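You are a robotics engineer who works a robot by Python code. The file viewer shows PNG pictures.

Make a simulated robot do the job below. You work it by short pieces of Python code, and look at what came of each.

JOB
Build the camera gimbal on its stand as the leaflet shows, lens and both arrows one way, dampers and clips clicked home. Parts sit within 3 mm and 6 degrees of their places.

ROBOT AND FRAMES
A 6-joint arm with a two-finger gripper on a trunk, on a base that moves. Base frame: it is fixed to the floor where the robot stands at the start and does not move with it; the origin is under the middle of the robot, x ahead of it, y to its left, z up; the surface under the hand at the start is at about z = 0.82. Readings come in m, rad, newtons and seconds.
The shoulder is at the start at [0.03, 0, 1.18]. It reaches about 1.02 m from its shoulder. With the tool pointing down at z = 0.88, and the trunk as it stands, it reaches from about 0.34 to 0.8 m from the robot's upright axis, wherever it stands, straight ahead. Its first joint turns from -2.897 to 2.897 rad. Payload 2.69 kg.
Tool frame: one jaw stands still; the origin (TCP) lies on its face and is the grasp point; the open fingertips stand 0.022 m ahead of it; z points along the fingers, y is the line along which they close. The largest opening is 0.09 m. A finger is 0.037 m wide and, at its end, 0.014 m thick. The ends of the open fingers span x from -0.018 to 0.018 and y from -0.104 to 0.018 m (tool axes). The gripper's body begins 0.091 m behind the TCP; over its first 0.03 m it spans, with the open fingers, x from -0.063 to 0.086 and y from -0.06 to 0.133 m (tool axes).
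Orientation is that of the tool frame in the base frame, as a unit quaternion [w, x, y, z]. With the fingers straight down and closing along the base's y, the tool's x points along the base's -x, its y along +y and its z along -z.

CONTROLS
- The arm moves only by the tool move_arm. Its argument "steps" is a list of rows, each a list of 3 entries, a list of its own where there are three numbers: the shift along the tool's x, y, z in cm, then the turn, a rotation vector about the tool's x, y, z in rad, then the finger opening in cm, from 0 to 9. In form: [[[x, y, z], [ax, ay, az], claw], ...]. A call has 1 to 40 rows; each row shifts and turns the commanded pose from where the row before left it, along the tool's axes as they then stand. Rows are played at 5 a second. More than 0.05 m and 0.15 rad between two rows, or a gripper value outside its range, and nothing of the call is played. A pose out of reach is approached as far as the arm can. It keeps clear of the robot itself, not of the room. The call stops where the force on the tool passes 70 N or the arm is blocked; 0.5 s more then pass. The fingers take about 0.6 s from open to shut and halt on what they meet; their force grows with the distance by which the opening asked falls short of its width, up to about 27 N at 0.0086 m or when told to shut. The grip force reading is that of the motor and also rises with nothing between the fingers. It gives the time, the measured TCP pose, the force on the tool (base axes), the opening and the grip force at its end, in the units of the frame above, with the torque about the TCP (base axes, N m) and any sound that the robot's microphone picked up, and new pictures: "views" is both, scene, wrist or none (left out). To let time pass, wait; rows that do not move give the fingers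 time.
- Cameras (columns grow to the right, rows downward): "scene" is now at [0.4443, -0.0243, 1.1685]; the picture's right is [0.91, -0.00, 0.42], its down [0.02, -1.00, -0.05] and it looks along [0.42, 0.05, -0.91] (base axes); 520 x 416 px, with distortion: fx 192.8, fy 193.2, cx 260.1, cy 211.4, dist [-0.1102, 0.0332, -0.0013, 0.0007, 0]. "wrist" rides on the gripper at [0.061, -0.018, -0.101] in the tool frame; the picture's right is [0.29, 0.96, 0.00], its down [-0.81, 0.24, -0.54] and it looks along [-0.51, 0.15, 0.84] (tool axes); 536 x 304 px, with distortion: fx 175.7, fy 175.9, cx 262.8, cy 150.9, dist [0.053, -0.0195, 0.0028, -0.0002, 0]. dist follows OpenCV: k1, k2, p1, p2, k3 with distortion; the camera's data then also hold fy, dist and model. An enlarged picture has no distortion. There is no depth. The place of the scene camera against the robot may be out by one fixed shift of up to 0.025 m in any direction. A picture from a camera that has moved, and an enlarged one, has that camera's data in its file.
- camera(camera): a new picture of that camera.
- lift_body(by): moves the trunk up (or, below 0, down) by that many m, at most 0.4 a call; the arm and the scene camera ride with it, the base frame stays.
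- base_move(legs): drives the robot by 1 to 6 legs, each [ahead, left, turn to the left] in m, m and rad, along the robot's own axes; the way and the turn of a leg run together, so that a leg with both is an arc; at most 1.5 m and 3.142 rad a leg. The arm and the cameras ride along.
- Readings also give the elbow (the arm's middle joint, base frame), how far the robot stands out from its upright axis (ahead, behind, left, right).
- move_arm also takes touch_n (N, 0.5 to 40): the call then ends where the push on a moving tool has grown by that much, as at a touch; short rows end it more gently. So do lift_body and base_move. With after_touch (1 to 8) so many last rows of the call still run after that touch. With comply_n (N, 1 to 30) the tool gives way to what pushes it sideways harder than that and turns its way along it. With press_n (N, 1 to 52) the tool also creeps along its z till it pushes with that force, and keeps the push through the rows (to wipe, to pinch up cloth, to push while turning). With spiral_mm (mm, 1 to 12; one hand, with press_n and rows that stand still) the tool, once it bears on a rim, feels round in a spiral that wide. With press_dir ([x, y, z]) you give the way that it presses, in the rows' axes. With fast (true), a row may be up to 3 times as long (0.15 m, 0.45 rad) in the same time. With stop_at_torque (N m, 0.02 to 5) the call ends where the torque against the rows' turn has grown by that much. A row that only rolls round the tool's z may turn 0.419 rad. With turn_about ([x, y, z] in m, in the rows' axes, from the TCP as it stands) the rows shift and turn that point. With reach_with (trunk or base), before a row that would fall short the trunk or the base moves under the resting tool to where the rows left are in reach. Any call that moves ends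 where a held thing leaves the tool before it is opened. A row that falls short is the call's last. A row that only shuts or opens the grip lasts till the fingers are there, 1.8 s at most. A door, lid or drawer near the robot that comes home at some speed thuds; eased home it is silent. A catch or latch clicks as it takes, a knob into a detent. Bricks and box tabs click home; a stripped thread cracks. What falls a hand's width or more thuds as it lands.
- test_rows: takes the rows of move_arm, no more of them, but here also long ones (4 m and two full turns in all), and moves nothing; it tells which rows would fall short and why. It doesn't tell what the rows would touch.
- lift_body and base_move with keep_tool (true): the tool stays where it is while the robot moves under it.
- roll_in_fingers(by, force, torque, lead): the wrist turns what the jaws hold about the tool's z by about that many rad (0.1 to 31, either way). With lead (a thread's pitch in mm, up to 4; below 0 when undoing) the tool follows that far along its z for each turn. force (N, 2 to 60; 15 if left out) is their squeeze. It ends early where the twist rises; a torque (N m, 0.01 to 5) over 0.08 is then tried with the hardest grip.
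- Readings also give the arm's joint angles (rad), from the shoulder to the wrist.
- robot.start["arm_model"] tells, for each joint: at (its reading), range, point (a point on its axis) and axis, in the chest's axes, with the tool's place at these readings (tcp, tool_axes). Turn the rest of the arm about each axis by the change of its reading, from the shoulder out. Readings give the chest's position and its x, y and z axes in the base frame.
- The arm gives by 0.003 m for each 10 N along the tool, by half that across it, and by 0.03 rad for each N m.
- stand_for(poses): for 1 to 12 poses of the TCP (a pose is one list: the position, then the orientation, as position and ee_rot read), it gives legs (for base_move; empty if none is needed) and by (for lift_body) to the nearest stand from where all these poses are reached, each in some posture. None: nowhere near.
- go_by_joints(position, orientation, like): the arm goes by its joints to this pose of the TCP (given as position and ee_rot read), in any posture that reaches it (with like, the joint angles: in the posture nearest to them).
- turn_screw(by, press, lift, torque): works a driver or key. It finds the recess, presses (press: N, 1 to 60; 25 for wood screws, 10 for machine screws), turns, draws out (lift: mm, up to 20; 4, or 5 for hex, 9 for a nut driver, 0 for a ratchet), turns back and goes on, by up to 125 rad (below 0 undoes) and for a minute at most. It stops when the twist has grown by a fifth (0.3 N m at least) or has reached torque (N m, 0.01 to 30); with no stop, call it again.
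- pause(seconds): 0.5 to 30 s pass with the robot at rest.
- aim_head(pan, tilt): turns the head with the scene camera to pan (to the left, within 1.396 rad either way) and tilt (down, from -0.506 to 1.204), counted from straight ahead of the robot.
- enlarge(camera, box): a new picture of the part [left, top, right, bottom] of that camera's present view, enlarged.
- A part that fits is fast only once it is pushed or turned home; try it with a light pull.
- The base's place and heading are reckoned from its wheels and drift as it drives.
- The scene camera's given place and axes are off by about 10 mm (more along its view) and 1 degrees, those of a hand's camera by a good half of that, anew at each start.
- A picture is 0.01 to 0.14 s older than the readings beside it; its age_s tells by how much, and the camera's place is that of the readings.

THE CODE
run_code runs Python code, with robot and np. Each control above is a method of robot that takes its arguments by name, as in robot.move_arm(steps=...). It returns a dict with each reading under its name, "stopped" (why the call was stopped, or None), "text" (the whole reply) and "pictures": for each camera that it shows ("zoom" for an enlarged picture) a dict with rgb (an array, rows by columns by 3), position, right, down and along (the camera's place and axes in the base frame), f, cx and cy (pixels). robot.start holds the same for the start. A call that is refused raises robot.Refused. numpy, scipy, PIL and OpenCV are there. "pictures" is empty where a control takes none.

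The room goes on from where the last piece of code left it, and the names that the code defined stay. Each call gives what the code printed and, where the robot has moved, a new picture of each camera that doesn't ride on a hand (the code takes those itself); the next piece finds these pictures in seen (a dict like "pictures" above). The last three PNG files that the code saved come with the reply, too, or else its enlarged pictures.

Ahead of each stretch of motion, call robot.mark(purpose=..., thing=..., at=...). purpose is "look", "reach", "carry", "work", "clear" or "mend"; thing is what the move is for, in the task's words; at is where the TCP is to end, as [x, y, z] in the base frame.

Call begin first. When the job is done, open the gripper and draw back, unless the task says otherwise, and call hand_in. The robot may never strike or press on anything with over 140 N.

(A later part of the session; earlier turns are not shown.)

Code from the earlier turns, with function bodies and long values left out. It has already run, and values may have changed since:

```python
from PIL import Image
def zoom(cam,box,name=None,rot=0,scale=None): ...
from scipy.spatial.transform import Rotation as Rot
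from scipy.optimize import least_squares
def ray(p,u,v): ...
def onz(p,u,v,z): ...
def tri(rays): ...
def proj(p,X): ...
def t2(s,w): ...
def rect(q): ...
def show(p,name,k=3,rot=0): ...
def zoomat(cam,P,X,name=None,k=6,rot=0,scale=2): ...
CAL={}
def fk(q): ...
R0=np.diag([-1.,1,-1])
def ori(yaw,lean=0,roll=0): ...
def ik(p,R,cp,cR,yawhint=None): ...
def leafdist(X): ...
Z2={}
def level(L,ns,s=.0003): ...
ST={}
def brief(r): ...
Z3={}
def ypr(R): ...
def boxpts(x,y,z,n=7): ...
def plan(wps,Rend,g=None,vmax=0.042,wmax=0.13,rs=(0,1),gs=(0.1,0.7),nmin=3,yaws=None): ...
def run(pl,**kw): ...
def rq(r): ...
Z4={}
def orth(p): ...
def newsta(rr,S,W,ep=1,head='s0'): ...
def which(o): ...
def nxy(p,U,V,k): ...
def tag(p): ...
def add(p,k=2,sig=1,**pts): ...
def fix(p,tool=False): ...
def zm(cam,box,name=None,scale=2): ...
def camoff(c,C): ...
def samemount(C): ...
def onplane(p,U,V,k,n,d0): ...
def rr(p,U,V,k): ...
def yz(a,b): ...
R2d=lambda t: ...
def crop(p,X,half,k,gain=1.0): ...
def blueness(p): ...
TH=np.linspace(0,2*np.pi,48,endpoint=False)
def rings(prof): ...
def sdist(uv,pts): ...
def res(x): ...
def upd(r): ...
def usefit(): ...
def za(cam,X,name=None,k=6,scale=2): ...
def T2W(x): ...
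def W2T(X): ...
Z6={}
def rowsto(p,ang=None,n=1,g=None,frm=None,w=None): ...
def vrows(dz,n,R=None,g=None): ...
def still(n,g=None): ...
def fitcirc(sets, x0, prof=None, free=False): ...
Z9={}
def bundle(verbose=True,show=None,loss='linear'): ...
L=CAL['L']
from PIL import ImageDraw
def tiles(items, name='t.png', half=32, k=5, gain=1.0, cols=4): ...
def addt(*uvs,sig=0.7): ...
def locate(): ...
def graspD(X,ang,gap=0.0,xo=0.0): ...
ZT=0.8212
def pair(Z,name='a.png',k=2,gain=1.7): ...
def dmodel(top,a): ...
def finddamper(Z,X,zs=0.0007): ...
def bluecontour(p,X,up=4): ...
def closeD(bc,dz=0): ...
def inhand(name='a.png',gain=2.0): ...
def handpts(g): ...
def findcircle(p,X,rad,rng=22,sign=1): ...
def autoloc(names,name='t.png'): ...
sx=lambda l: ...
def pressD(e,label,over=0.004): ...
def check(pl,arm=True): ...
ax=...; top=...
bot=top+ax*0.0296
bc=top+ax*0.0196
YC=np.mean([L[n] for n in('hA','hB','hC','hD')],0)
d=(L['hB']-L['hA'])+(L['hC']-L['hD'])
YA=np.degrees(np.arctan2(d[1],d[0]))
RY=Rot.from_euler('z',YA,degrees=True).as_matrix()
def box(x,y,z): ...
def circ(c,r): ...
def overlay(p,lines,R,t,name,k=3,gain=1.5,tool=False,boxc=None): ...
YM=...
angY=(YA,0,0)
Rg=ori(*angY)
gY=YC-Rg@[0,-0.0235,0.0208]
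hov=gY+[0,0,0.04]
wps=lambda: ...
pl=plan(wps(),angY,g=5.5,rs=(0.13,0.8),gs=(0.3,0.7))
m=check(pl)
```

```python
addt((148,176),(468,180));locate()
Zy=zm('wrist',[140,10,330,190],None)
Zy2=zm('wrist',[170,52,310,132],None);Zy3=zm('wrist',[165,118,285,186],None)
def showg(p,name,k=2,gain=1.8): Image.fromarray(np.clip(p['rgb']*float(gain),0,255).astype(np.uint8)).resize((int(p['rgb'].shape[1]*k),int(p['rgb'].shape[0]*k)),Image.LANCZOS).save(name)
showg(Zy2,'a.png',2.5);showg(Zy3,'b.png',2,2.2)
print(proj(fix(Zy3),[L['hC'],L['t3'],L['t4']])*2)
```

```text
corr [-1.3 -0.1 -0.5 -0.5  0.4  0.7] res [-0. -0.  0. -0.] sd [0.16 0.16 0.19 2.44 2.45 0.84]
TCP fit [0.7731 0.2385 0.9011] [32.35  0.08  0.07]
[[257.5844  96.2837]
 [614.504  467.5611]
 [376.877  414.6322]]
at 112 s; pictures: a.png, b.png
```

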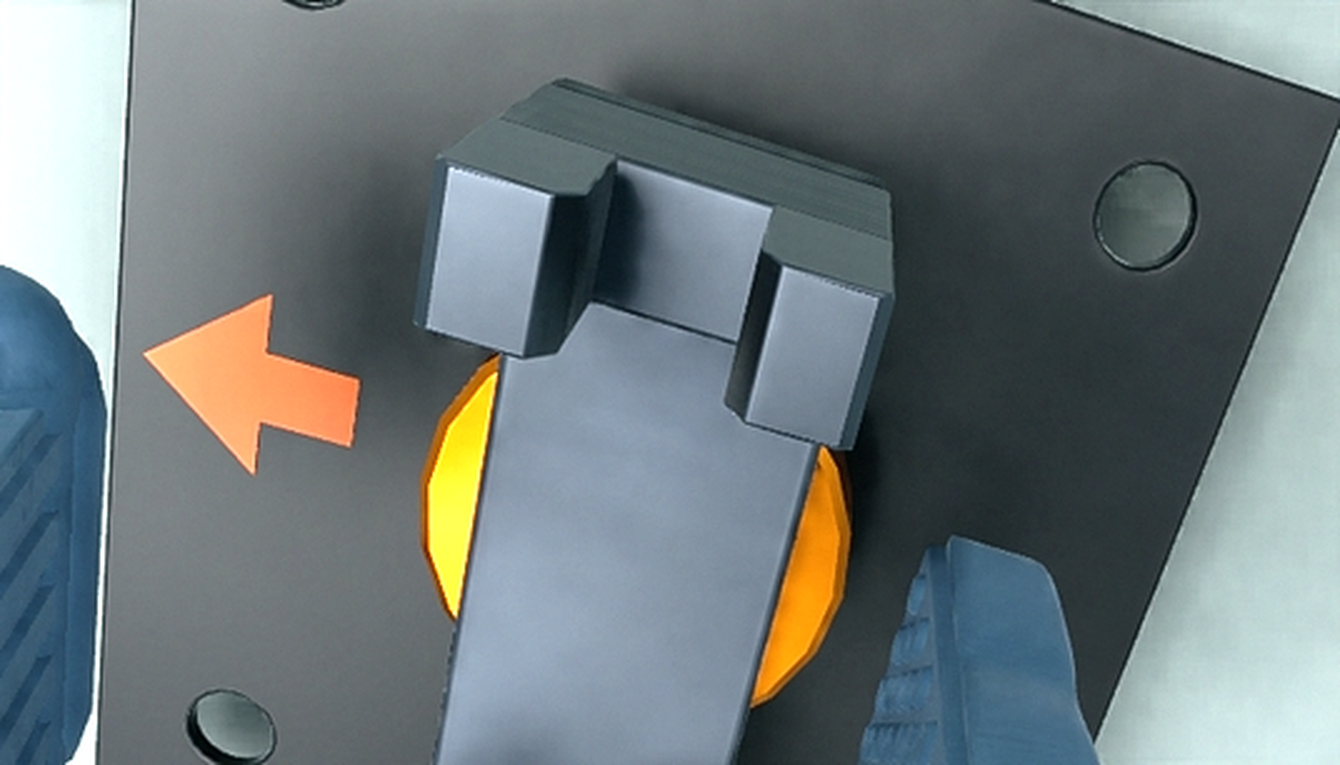

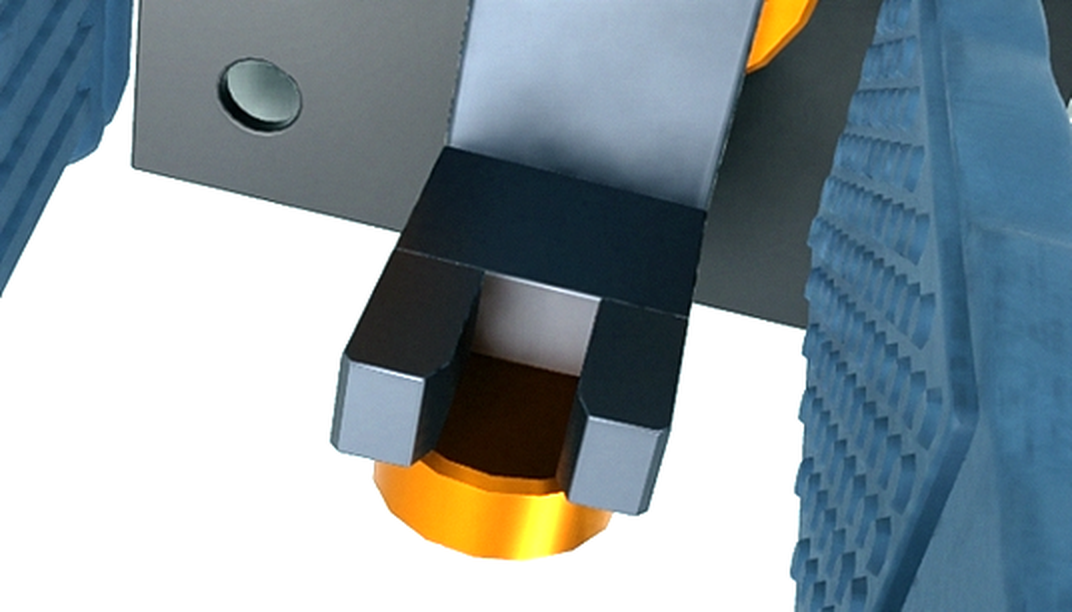

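```python
add(Zy3,hC=(260,95));locate()
def toY(X): return ((X-YC)@RY*1000).round(1)
P=fix(Zy3);ex=RY[:,0]
for uv in [(448,146),(706,211),(397,250),(485,271),(602,299),(689,318),(342,353),(350,361),(426,379),(447,365),(579,399),(588,418),(663,434),(670,429)]: print(toY(onplane(P,*uv,2,ex,ex@YC+0.0262)),end='')
P=fix(Zy2);print()
for uv in [(448,167),(553,195),(525,357),(426,327),(782,264),(879,295),(839,448),(745,422)]: print(toY(onplane(P,*uv,2.5,[0,0,1],YC[2]+.0595)),end='')
print()
for uv in [(421,520),(851,560),(800,675),(460,390)]: print(np.linalg.norm(toY(onplane(P,*uv,2.5,[0,0,1],YC[2]+.0125))[:2]).round(1),end=' ')
print()
gY=YC-Rg@[0,-0.0228,0.0207]
r=run(rowsto(gY,angY,w=[4,4,4,3,1,0.5]),touch_n=3)
def holeloc(names,X=None,name='t.png',rng=30):
    ims=[];out={}
    for nm in names:
        Xn=CAL['L'][nm] if X is None else X[nm]
        p=za('wrist',Xn,None,k=6);c,e,sc=findcircle(p,Xn,0.0046,rng);print(nm,round(sc,2),end=' ');out[nm]=(p,c,sc)
        im,l,t=crop(p,Xn,75,2,1.8);d=ImageDraw.Draw(im)
        for q in (e[::2]-[l,t]+.5)*2-.5: d.point(tuple(q),fill=(255,0,0))
        ims.append(im)
    o=Image.new('RGB',(300*len(ims),300))
    for i,im in enumerate(ims):o.paste(im,(300*i,0))
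    o.save(name);return out
H=holeloc(['hA','hD'])
for nm,(p,c,sc) in H.items(): add(p,1,1,**{nm:tuple(c)})
locate();print('yoke centre in tool',W2T(YC)*1000);show(ST['W'],'w.png',2)
```

```text
corr [-1.5 -0.1 -0.3  0.4 -2.   1. ] res [-0.1 -0.2  0.3  0.  -0.5  0.4] sd [0.13 0.16 0.16 2.38 2.   0.74]
TCP fit [0.7729 0.2384 0.9012] [32.34  0.22  0.13]
[ 26.2 -13.2  21.2][26.2 13.8 21.3][ 26.2 -13.3  41.8][26.2 -5.3 41.8][26.2  5.7 41.8][26.2 13.9 41.6][ 26.2 -13.7  58.5][ 26.2 -12.9  59.3][26.2 -6.6 59.4][26.2 -5.4 56.9][26.2  5.9 57.4][26.2  7.  59.7][26.2 13.4 59.5][26.2 13.9 58.7]
[-36.2 -12.8  59.5][-36.4  -6.7  59.5][-26.9  -6.7  59.5][-26.9 -12.8  59.5][-36.5   7.   59.5][-36.4  13.   59.5][-26.9  13.2  59.5][-26.8   7.1  59.5]
19.8 20.2 20.5 19.8 
time: 113.9 | position: [0.7764, 0.2394, 0.8595] | ee_rot: [0.002, -0.279, 0.96, -0.001] | force: [0.0, 0.2, 0.6] | torque: [0.03, 0.03, 0.0] | gripper_width: 0.0552 | grip_force: 0.0 | joint angles: [-0.038, 1.04, 0.0, 1.553, -0.002, 0.543, -0.527] | joints allow a turn about the tool's z of: [3.491, -2.443]
TCP [0.7755 0.2392 0.8601] [32.38  0.07  0.14]
hA 3.28 hD 3.76 corr [-1.7 -0.2 -0.4 -0.5  0.1  1.9] res [-0.   0.1  0.  -0.1] sd [0.07 0.07 0.17 2.46 2.48 0.93]
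TCP fit [0.7738 0.239  0.8597] [32.27  0.06  0.12]
yoke centre in tool [ -1.0852 -22.5405  20.1914]
at 114 s; pictures: scene, t.png, w.png
```

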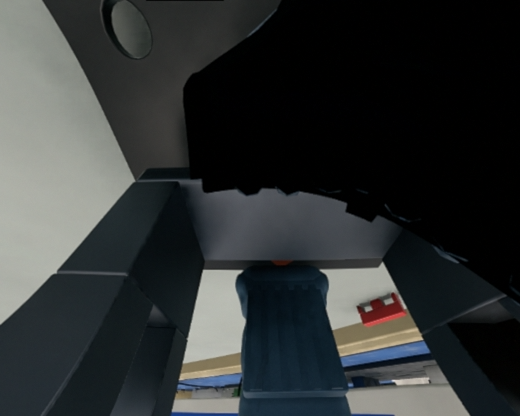

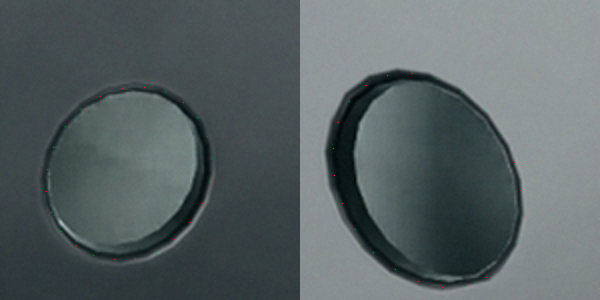

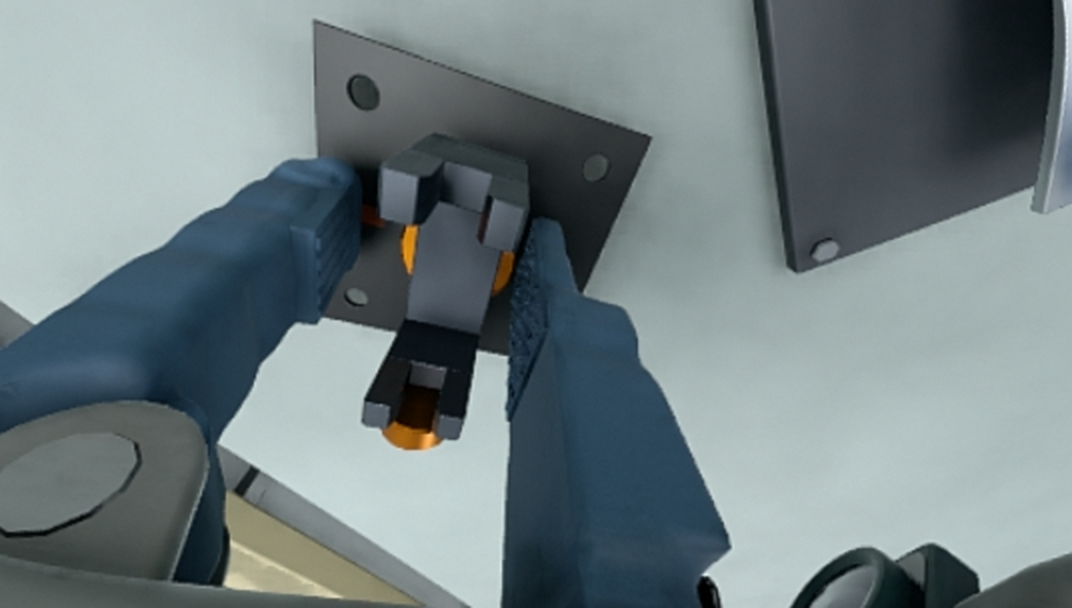

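```python
r=run([[[-0.05,-0.1,-0.03],[0,0,0],5.0],[[0,-0.07,0],[0,0,0],4.5],[[0,0,0],[0,0,0],4.1],[[0,0,0],[0,0,0],3.7],[[0,0,0],[0,0,0],0]])
YP={'hA':[-38,38,0],'hB':[38,38,0],'hC':[38,-38,0],'hD':[-38,-38,0]};YP={k:np.array(v)/1000*(37.93/38) for k,v in YP.items()}
YR=ST['R'].T@RY;YT=np.array([-0.0008,-0.0205,0.0203])
def yokeinhand(rng=30):
    global YR,YT
    H=holeloc(['hA','hD','hC'],{k:T2W(YT+YR@v) for k,v in YP.items()},rng=rng)
    def res(x):
        R=Rot.from_rotvec(x[3:]).as_matrix()@YR
        return np.r_[np.concatenate([proj(fix(p,True),YT+x[:3]+R@YP[k])[0]-c for k,(p,c,sc) in H.items() if sc>2.6]),x[:3]/0.004,x[3:]/0.05]
    f=least_squares(res,np.zeros(6),x_scale='jac');YT=YT+f.x[:3];YR=Rot.from_rotvec(f.x[3:]).as_matrix()@YR
    print('yoke in tool',YT*1000,'rot deg',np.degrees(Rot.from_matrix(YR@R0).as_rotvec()).round(2),f.fun.round(1))
if 0.036<r['gripper_width']<0.042:
    SC=np.mean([L[n] for n in('pFL','pFR','pBL','pBR')],0)
    robot.mark(purpose='carry',thing='yoke plate',at=[SC[0]+0.02,SC[1]-0.005,0.909])
    r=run(rowsto(ST['p']+[0,0,0.04],None,w=[1,2,3,2,1])+still(2))
    yokeinhand()
show(ST['W'],'w.png',2)
```

```text
time: 115.6 | position: [0.7767, 0.2391, 0.861] | ee_rot: [-0.002, -0.279, 0.96, 0.001] | force: [0.3, -0.9, 1.3] | mean force: [-0.02, -0.09, -0.38] | torque: [0.04, -0.02, 0.0] | gripper_width: 0.0386 | grip_force: 26.3 | joint angles: [-0.037, 1.042, 0.0, 1.545, 0.0, 0.553, -0.531] | joints allow a turn about the tool's z of: [3.491, -2.443]
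TCP [0.7762 0.2388 0.8606] [32.37 -0.15 -0.13]
time: 117.2 | position: [0.7775, 0.2399, 0.901] | ee_rot: [-0.002, -0.279, 0.96, 0.001] | force: [-0.2, -0.5, -1.9] | mean force: [0.1, -0.4, -1.19] | torque: [0.01, 0.02, 0.01] | gripper_width: 0.0386 | grip_force: 26.1 | joint angles: [-0.037, 0.963, 0.0, 1.573, 0.0, 0.606, -0.531] | joints allow a turn about the tool's z of: [3.491, -2.443]
TCP [0.7771 0.2394 0.9015] [32.39 -0.13 -0.14]
hA 3.7 hD 4.28 hC 1.75 yoke in tool [ -0.0304 -20.3163  20.1925] rot deg [ 0.12 -0.11 -0.15] [-0.   0.   0.   0.   0.2  0.  -0.  -0.   0.   0. ]
at 117 s; pictures: scene, t.png, w.png
```

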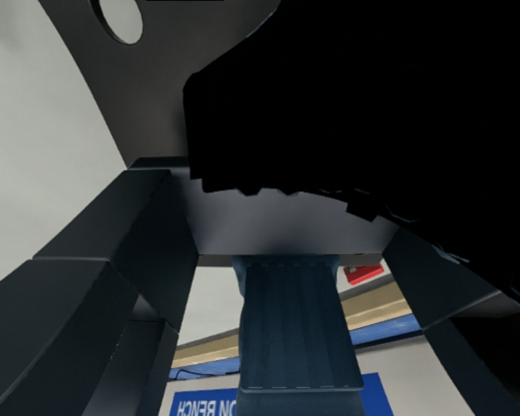

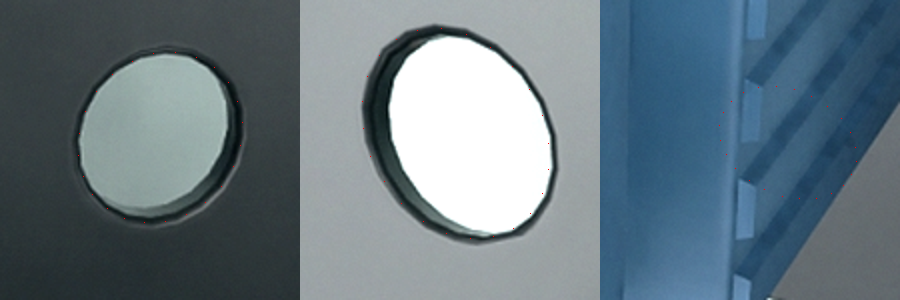

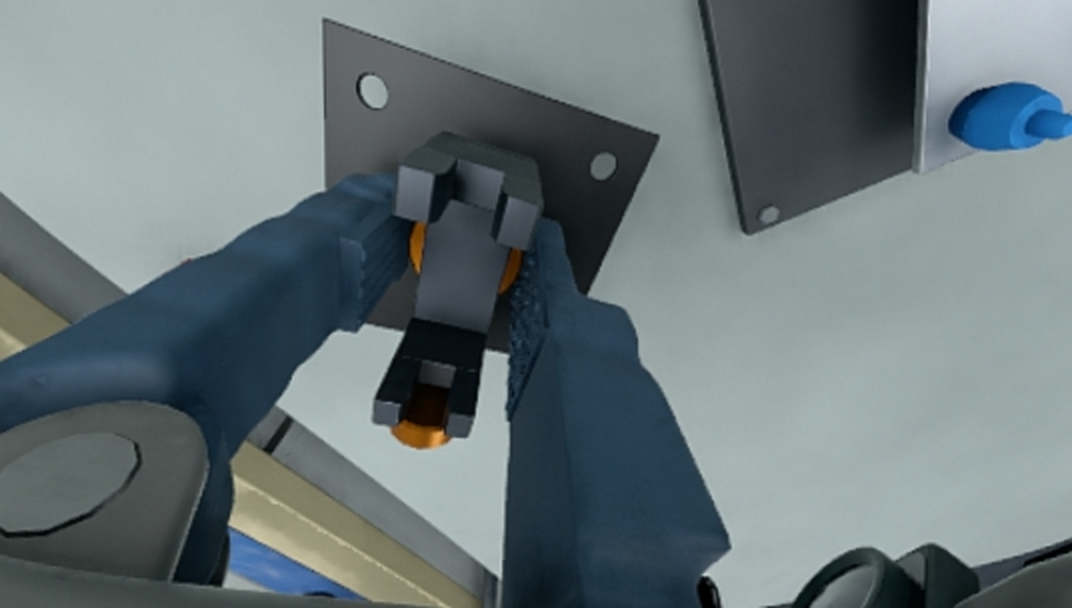

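```python
d=(L['pBL']-L['pFL'])+(L['pBR']-L['pFR']);SA=np.degrees(np.arctan2(d[1],d[0]));print(SC,SA)
RS=Rot.from_euler('z',SA-90,degrees=True).as_matrix()   # yoke frame on the stand: -y is the arrow
print('yoke arrow on stand',-RS[:,1],'stand arrow',(L['arrow']-SC))
ZSH=L['plBL'][2]+0.020; YS_top=np.array([SC[0],SC[1],ZSH+0.003])
Rt=RS@YR.T;ang=ypr(Rt);print(ang)
seat=YS_top-Rt@YT;tgt=seat+[0,0,0.03]
pl=plan([ST['p']+[0,0,0.07],[0.72,0.27,0.975],tgt+[0.005,0.003,0.04],tgt],ang,rs=(0.03,0.72),wmax=0.12);m=check(pl)
yp=boxpts((-.053,.053),(-.073,.033),(.039,-.04));print(min(leafdist(yp@R.T+p).min() for p,R,_ in pl[1]))
print(np.array([np.r_[p,ypr(R)[0]] for p,R,_ in pl[1]]).round(3)[::3])
if m>0.02:
    r=run(pl);yokeinhand(12);show(ST['W'],'w.png',2)
    tiles([('wrist','boltFL'),('wrist','boltBL')],'a.png',half=40,k=4)
```

```text
[0.5813 0.2792 0.8726] -13.834514831373177
yoke arrow on stand [-0.971   0.2391 -0.    ] stand arrow [-0.0929  0.0228 -0.042 ]
[-103.9864   -0.1132   -0.1232]
rows 24 leaflet gap mm [119 121 122 119 112 102  94  88  86  90  97 104 106 104  97  88  77  69  65  66  70  66  58  51]
forearm 0.139 qmin [-0.13  0.62  1.56  0.    0.3  -0.51  0.  ] qmax [-0.037  0.956  2.17   0.006  0.677  1.941  0.   ]
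every row is in reach
0.05039690089951485
[[   0.777    0.239    0.912   31.356]
 [   0.774    0.241    0.942   13.255]
 [   0.765    0.246    0.964   -7.11 ]
 [   0.748    0.255    0.973  -27.474]
 [   0.728    0.263    0.974  -47.838]
 [   0.707    0.268    0.975  -68.202]
 [   0.681    0.272    0.976  -88.566]
 [   0.624    0.276    0.971 -103.986]]
time: 122.5 | position: [0.6006, 0.2731, 0.9362] | ee_rot: [0.0, 0.787, 0.617, 0.0] | force: [-0.3, 1.2, -1.8] | torque: [-0.01, -0.03, 0.0] | gripper_width: 0.0386 | grip_force: 25.9 | joint angles: [-0.131, 0.663, 0.0, 2.183, 0.0, 0.293, 1.943] | joints allow a turn about the tool's z of: [1.047, -4.887]
TCP [0.6005 0.2733 0.9372] [-103.87   -0.01    0.  ]
hA 3.78 hD 3.64 hC 1.62 yoke in tool [ -0.0159 -20.0914  20.0857] rot deg [ 0.15 -0.08 -0.37] [-0.   0.   0.  -0.   0.   0.1 -0.   0.   0.  -0.1]
boltFL (164, 158); boltBL (483, 162);
at 122 s; pictures: scene, t.png, w.png, a.png
```

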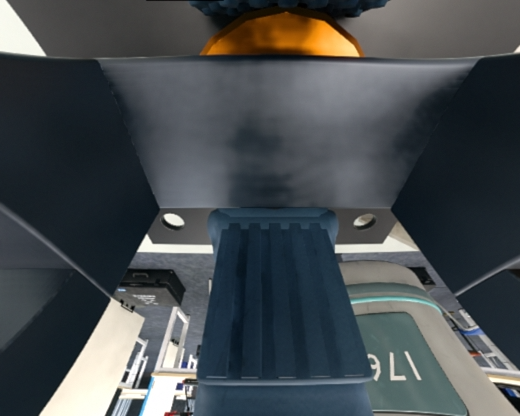

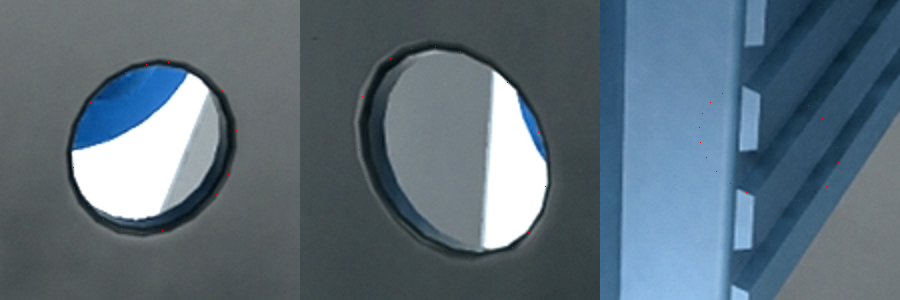

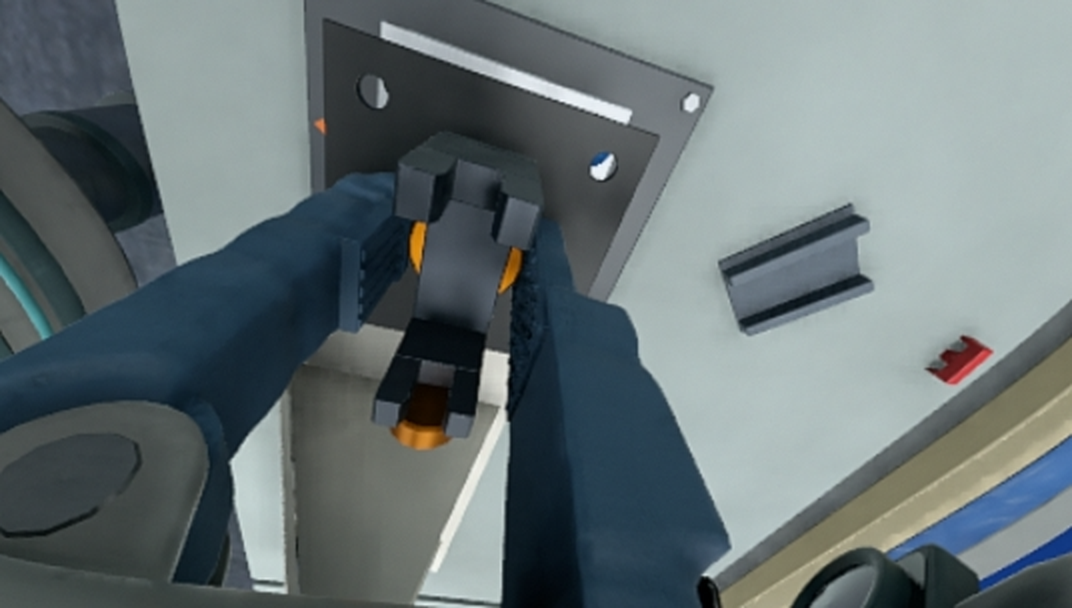

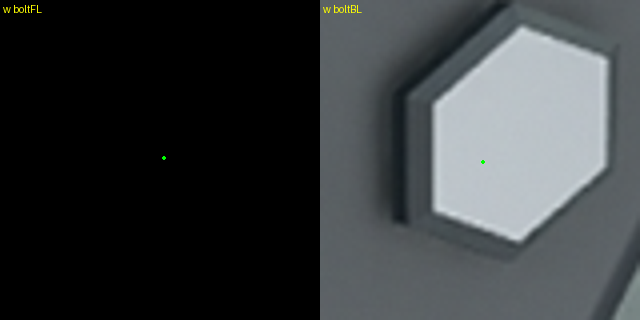

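```python
addt((521,134));locate()
Rt=RS@YR.T;a0=ypr(ST['R']);ang=(ypr(Rt)[0],a0[1],a0[2]);seat=YS_top-ori(*ang)@YT;print(ang,(seat-ST['p'])*1000)
r=run(rowsto(seat+[0,0,0.0115],ang,w=[2,3,2,1]))
tiles([('wrist','d1'),('wrist','d3'),('wrist','boltBL'),('scene',('hC',T2W(YT+YR@YP['hC'])))],half=80,k=2,gain=1.8)
```

```text
corr [-1.  -1.  -0.4  0.8 -1.2  0.3] res [-0.  0.] sd [0.46 0.31 0.84 2.37 2.39 2.42]
TCP fit [0.5995 0.2723 0.9368] [-103.89    0.05    0.05]
(np.float64(-104.20833822930636), np.float64(0.05311275768550102), np.float64(0.04696257612930796)) [  1.2486   2.0465 -27.831 ]
time: 123.6 | position: [0.6012, 0.2759, 0.9218] | ee_rot: [0.004, 0.79, 0.613, 0.002] | force: [-0.3, -0.8, -1.4] | torque: [0.03, -0.01, 0.0] | gripper_width: 0.0386 | grip_force: 26.6 | joint angles: [-0.138, 0.702, 0.0, 2.176, -0.017, 0.253, 1.974] | joints allow a turn about the tool's z of: [1.047, -4.887]
TCP [0.602  0.2757 0.9214] [-104.34    0.05   -0.52]
d1 (162, 162); d3 (482, 162); boltBL (802, 162); hC (1121, 162);
at 124 s; pictures: scene, t.png
```

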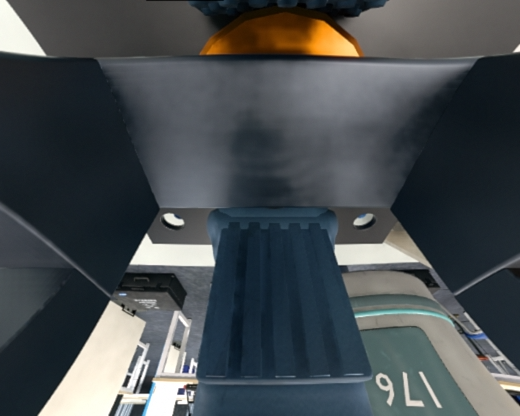

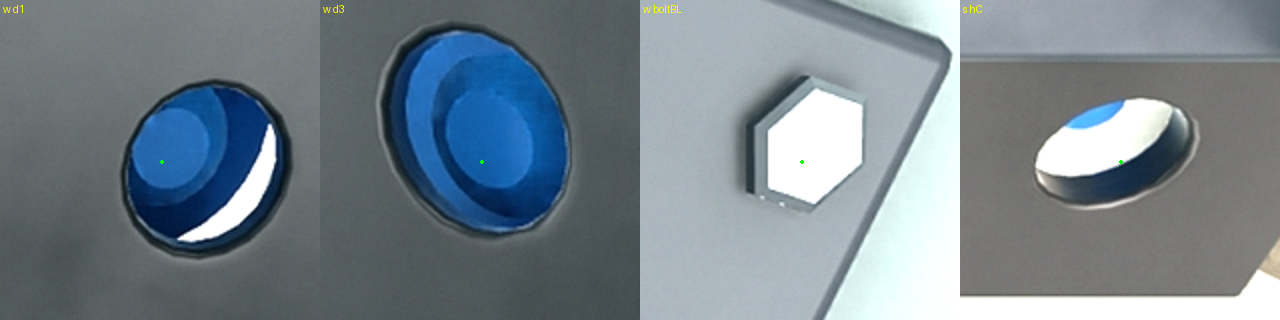

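```python
addt((170,148),(489,139),(815,146));locate();yokeinhand(10)
E=[]
for h,dn in(('hA','d1'),('hD','d3'),('hC','d2'),('hB','d4')):
    E.append(L[dn]-T2W(YT+YR@YP[h]));print(h,E[-1]*1000)
e=np.mean(E,0)
if np.abs(np.array(E)[:,:2]).max()<0.0015:
    robot.mark(purpose='work',thing='yoke plate',at=(ST['p']+e-[0,0,0.0067]).tolist())
    r=run(rowsto(ST['p']+[e[0],e[1],-0.002],None,1)+vrows(e[2]+0.002-0.0067-0.004,9),touch_n=18)
    print('plate top over shoulder',(T2W(YT)[2]-ZSH)*1000)
    Zy=zm('wrist',[150,5,340,113],None);showg(Zy,'a.png',2,1.6)
```

```text
corr [-0.2 -0.7  0.5  1.4 -8.5 -3.2] res [ 0.3 -0.8 -0.2  0.4 -0.1  0.5] sd [0.05 0.05 0.1  0.92 1.19 0.65]
TCP fit [0.6018 0.275  0.9219] [-104.16    0.53   -0.43]
hA 3.66 hD 3.44 hC 1.67 yoke in tool [ -0.1191 -20.1823  20.2529] rot deg [ 0.12 -0.13 -0.23] [ 0. -0. -0.  0. -0. -0.  0. -0. -0.  0.]
hA [-1.0962  0.0786 -5.7062]
hD [-1.1676 -0.5026 -5.2357]
hC [-0.9281 -0.3886 -6.1385]
hB [-0.869  -0.3234 -6.4213]
time: 125.8 | position: [0.6007, 0.2751, 0.911] | ee_rot: [0.002, 0.79, 0.613, 0.0] | force: [-0.2, 0.3, 11.9] | torque: [0.04, 0.35, -0.02] | gripper_width: 0.0386 | grip_force: 25.9 | joint angles: [-0.136, 0.735, 0.0, 2.166, -0.007, 0.237, 1.962] | joints allow a turn about the tool's z of: [1.047, -4.887]
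TCP [0.601  0.2749 0.9099] [-104.39    0.07   -0.15]
plate top over shoulder 3.7243184397386386
at 126 s; pictures: scene, t.png, a.png
```

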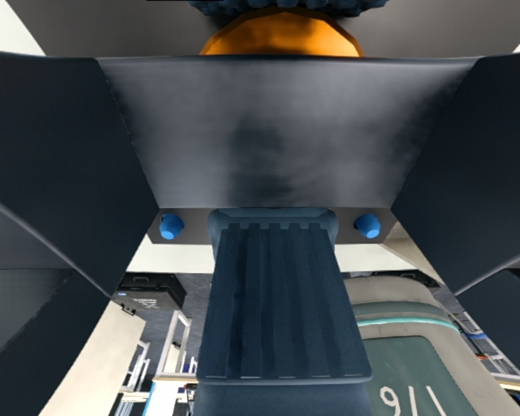

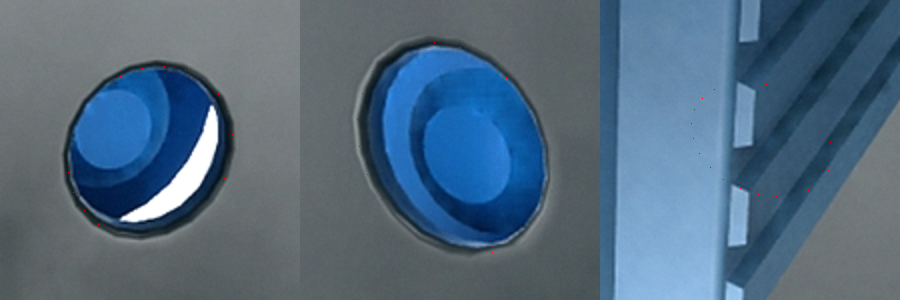

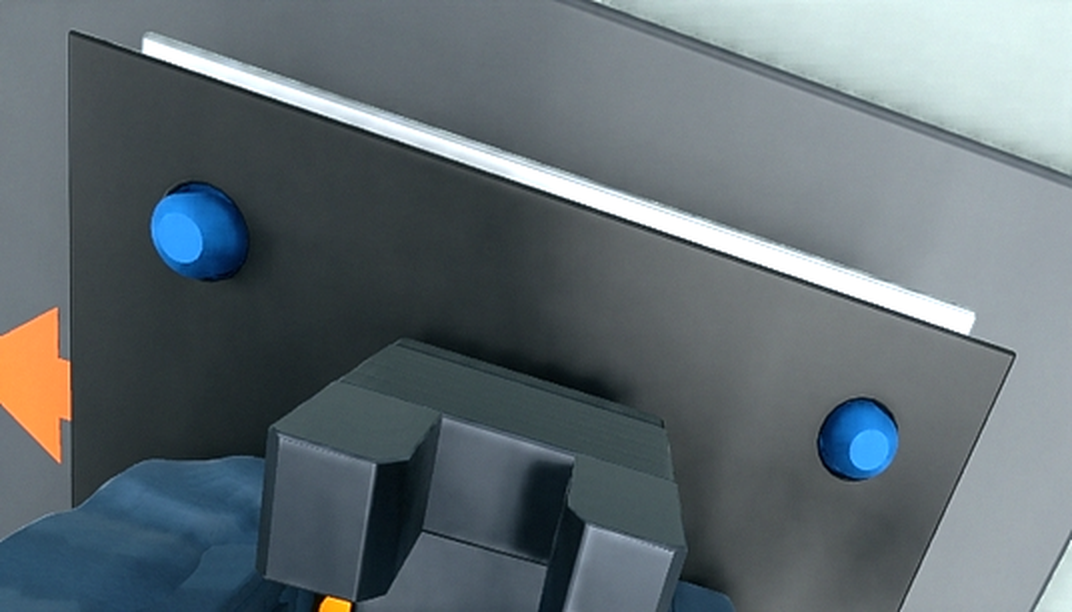

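```python
autoloc(['d1','d3'],'t.png');print('plate top over shoulder',(T2W(YT)[2]-ZSH)*1000)
r=run(vrows(-0.006,5),touch_n=30)
autoloc(['d1','d3'],'t.png');print('plate top over shoulder',(T2W(YT)[2]-ZSH)*1000)
Zy=zm('wrist',[150,5,340,113],None);showg(Zy,'a.png',2,1.6)
```

```text
d1 3.65 d3 3.56 corr [-0.2 -0.4 -0.4  0.6 -0.1 -4.5] res [ 0.  -0.2 -0.   0.2] sd [0.06 0.05 0.14 2.47 2.48 0.75]
TCP fit [0.6009 0.2745 0.9096] [-104.13    0.08   -0.12]
plate top over shoulder 3.371343437801544
time: 127.0 | position: [0.6009, 0.2751, 0.9106] | ee_rot: [-0.002, 0.79, 0.614, -0.002] | force: [-2.8, -1.9, 28.4] | torque: [0.1, 0.44, 0.06] | gripper_width: 0.0397 | grip_force: 26.4 | joint angles: [-0.136, 0.74, 0.0, 2.155, 0.002, 0.25, 1.951] | joints allow a turn about the tool's z of: [1.047, -4.887]
TCP [0.6011 0.2748 0.91  ] [-104.33    0.05    0.24]
d1 3.56 d3 3.51 corr [-0.1 -0.3 -0.8  0.4 -0.3 -3.9] res [ 0.  -0.2 -0.   0.1] sd [0.06 0.05 0.14 2.47 2.48 0.76]
TCP fit [0.601  0.2745 0.9093] [-104.11    0.07    0.26]
plate top over shoulder 3.2316236789757813
at 127 s; pictures: scene, t.png, a.png
```

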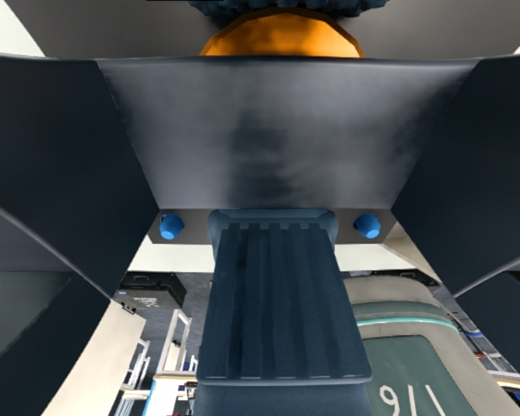

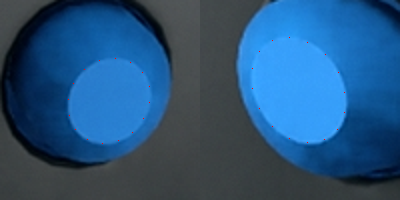

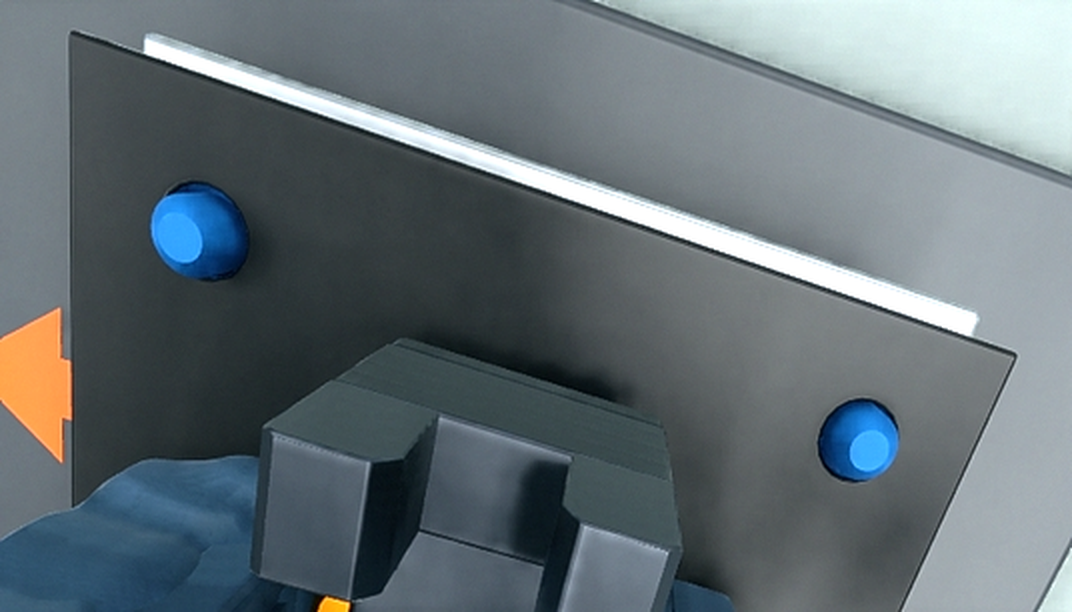

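```python
YC2=T2W(YT);YC2[2]=ZSH+0.0031;RY2=ST['R']@YR;YA2=np.degrees(np.arctan2(RY2[1,0],RY2[0,0]));RY2=Rot.from_euler('z',YA2,degrees=True).as_matrix();print(YC2,YC2-SC,YA2)
print({n:L[n] for n in('lens','btn','tr1','tr2')})
def t3(*v): X,e=tri([rr(fix(p),*uv,2) for p,uv in v]);return X,np.round(np.array(e)*1000,2)
cs=[t3((Z4['s_cam'],(243,617)),(Z4['w_cam'],(536,182)),(Z6['cam'],(481,300)),(Z2['dB'],(528,137))),
t3((Z4['s_cam'],(427,660)),(Z4['w_cam'],(431,257)),(Z6['cam'],(366,375)),(Z2['dB'],(433,266))),
t3((Z4['s_cam'],(527,341)),(Z4['w_cam'],(586,349)),(Z6['cam'],(541,449)),(Z2['dB'],(549,332))),
t3((Z4['s_cam'],(367,266)),(Z4['w_cam'],(698,281)),(Z6['cam'],(658,387)),(Z2['dB'],(636,210)))]
for c in cs:print(c)
C4=np.array([c[0] for c in cs]);CC=C4.mean(0);d=C4[0]-C4[3]+C4[1]-C4[2];CA=np.degrees(np.arctan2(d[1],d[0]));print(CC,CA)
RC=Rot.from_euler('z',CA,degrees=True).as_matrix();CC[2]=ZT   # camera frame like the yoke's: -y is the lens
for n in('lens','btn','tr1','tr2'):print(n,((L[n]-CC)@RC*1000).round(1))
print(((C4-CC)@RC*1000).round(1))
def circy(y,z,r): 
    p=np.c_[r*np.cos(TH),np.full(48,y),z+r*np.sin(TH)];return [np.r_[p,p[:1]]]
CM=box((-25,25),(-20,20),(0,40))+box((25,35),(-5,5),(15,25))+box((-25,-35),(-5,5),(15,25))+circy(-20,20,13)+circy(-34,20,13)
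overlay(Z4['s_cam'],CM,RC,CC,'a.png',3,1,boxc=(100,220,850,1080));overlay(Z6['cam'],CM,RC,CC,'b.png',4,1.1,boxc=(680,220,1420,940))
```

```text
[0.5813 0.2793 0.889 ] [0.0001 0.     0.0164] -103.87988171734237
{'lens': array([ 0.6797, -0.1432,  0.8421]), 'btn': array([ 0.6404, -0.1677,  0.8629]), 'tr1': array([ 0.6335, -0.1413,  0.8456]), 'tr2': array([ 0.6418, -0.1468,  0.8464])}
(array([ 0.6527, -0.1393,  0.8601]), array([0.14, 0.33, 0.34, 0.32]))
(array([ 0.6267, -0.1683,  0.8599]), array([0.29, 0.47, 0.21, 0.45]))
(array([ 0.66  , -0.1992,  0.8594]), array([0.31, 0.15, 0.35, 0.22]))
(array([ 0.686 , -0.1713,  0.8589]), array([0.23, 0.6 , 0.56, 0.35]))
[ 0.6563 -0.1695  0.8596] 136.6475661098268
lens [  1.1 -35.1  20.9]
btn [12.8  9.6 41.7]
tr1 [36.  -4.8 24.4]
tr2 [26.2 -6.5 25.2]
[[ 23.4 -19.5  38.9]
 [ 22.4  19.5  38.7]
 [-23.   19.   38.2]
 [-22.8 -19.   37.7]]
at 127 s; pictures: a.png, b.png
```

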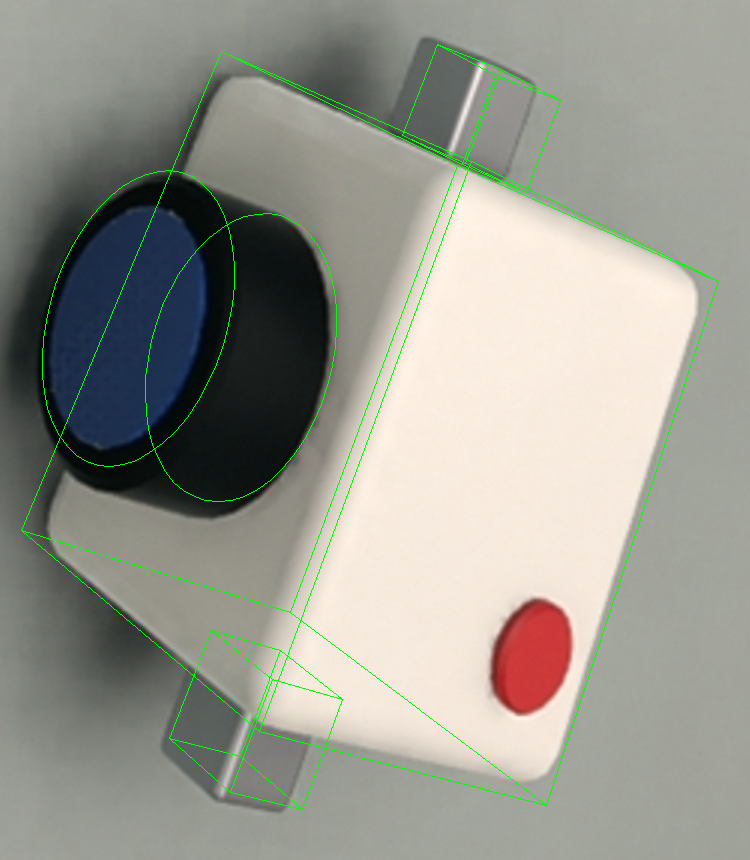

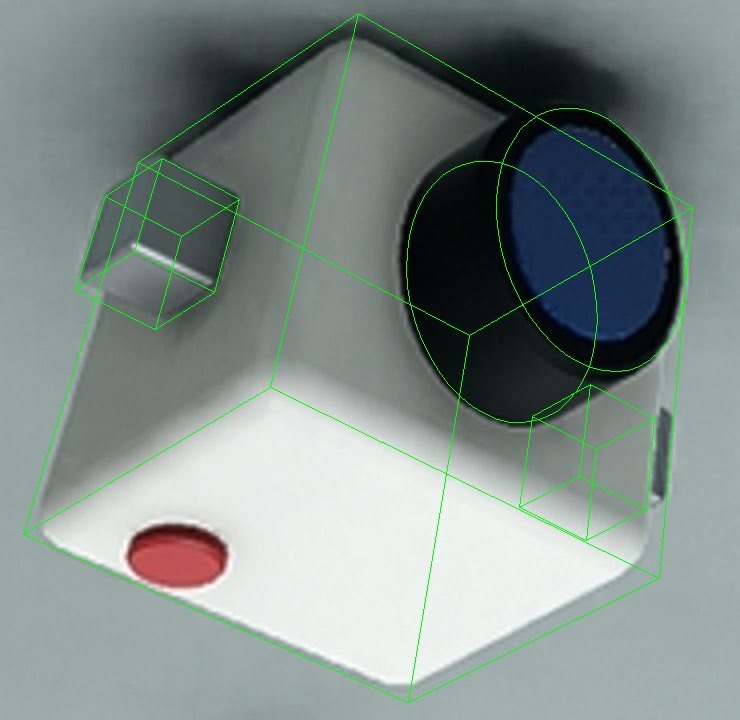

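```python
CA=137.2;RC=Rot.from_euler('z',CA,degrees=True).as_matrix()
angC=(CA-180,-3,0);Rg=ori(*angC);gC=CC+RC@[0,-0.039,0.032];hov=gC+[0,0,0.04];print(gC)
wps=lambda:[ST['p']+[0,0,0.075],ST['p']+[0.01,0.005,0.105],[0.735,0.26,1.01],[0.72,0.0,0.97],hov+[0,0.01,0.06],hov]
kw=dict(g=7.0,rs=(0.45,0.92),gs=(0.5,0.8))
pl=plan(wps(),angC,**kw);m=check(pl);print(np.array([np.r_[p,ypr(R)[0]] for p,R,_ in pl[1]]).round(3)[:6])
if m>0.02:
    robot.mark(purpose='clear',thing='yoke plate',at=ST['p'].tolist())
    r=run(vrows(0.0102,3)+[[[0,0.03,0],[0,0,0],4.6],[[0,0.15,-0.05],[0,0,0],5.2]])
    robot.mark(purpose='reach',thing='camera',at=gC.tolist())
    kw['g']=7.3
    r=run(plan(wps(),angC,**kw))
    Zk=za('wrist',CC+[0,0,0.025],None,k=2.2);showg(Zk,'a.png',3,1.2)
```

```text
[ 0.6828 -0.1409  0.8532]
rows 19 leaflet gap mm [50 56 62 69 73 72 70 80 86 80 74 73 74 75 77 79 83 85 89]
forearm 0.13 qmin [-0.13  0.55  1.42  0.    0.28  0.12  0.  ] qmax [0.613 1.047 2.166 0.032 0.764 1.947 0.   ]
every row is in reach
[[   0.601    0.275    0.923 -104.112]
 [   0.602    0.275    0.951 -104.112]
 [   0.604    0.276    0.992 -104.112]
 [   0.636    0.275    1.011 -104.112]
 [   0.676    0.269    1.012 -104.112]
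 [   0.709    0.246    1.008 -104.112]]
time: 128.8 | position: [0.6024, 0.2759, 0.9085] | ee_rot: [0.001, 0.79, 0.613, -0.001] | force: [0.6, -0.1, 0.0] | torque: [-0.01, 0.01, -0.01] | gripper_width: 0.0519 | grip_force: 0.0 | joint angles: [-0.134, 0.737, 0.0, 2.161, -0.005, 0.243, 1.958] | joints allow a turn about the tool's z of: [1.047, -4.887]
TCP [0.603  0.2748 0.9091] [-104.34    0.12   -0.03]
time: 133.8 | position: [0.6842, -0.1397, 0.8938] | ee_rot: [-0.023, 0.366, 0.93, 0.011] | force: [0.1, -0.1, 0.5] | torque: [-0.04, -0.02, 0.01] | gripper_width: 0.073 | grip_force: 0.1 | joint angles: [0.614, 1.031, 0.0, 1.438, 0.017, 0.717, 0.12] | joints allow a turn about the tool's z of: [2.793, -3.142]
TCP [ 0.6842 -0.14    0.8936] [-42.92  -2.91  -0.22]
at 134 s; pictures: scene, a.png
```

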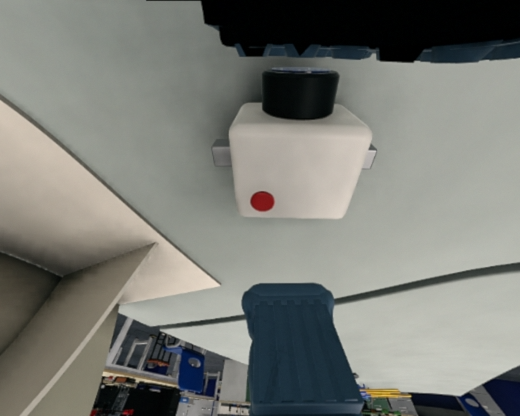

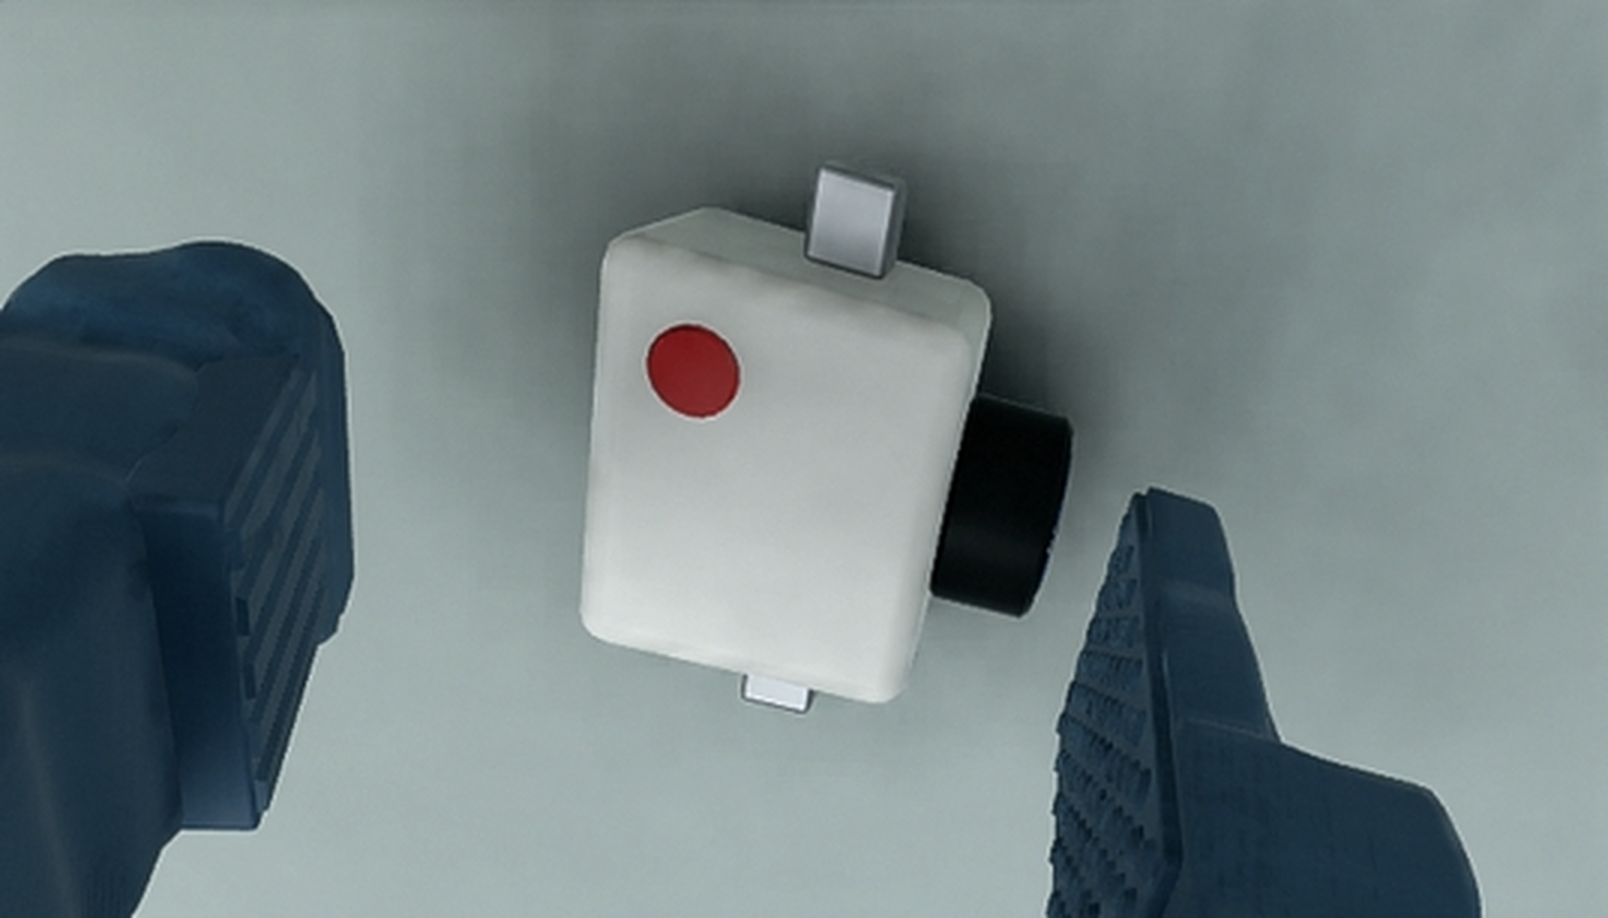

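```python
add(Zk,3,1,btn=(693,372));locate()
Zk2=zm('scene',[205,55,385,225],None);showg(Zk2,'a.png',2,1.2)
tiles([('wrist',('tA',CC+RC@[.0305,0,.025])),('wrist',('tB',CC+RC@[-.033,0,.025])),('wrist','btn')],half=60,k=3,gain=1.2)
```

```text
corr [-1.   0.6 -0.2 -0.1  0.2  0.4] res [ 0.  -0.1] sd [0.18 0.37 0.85 2.48 2.49 2.48]
TCP fit [ 0.6832 -0.1394  0.8933] [-42.95  -2.92  -0.22]
tA (184, 183); tB (541, 182); btn (902, 184);
at 134 s; pictures: a.png, t.png
```

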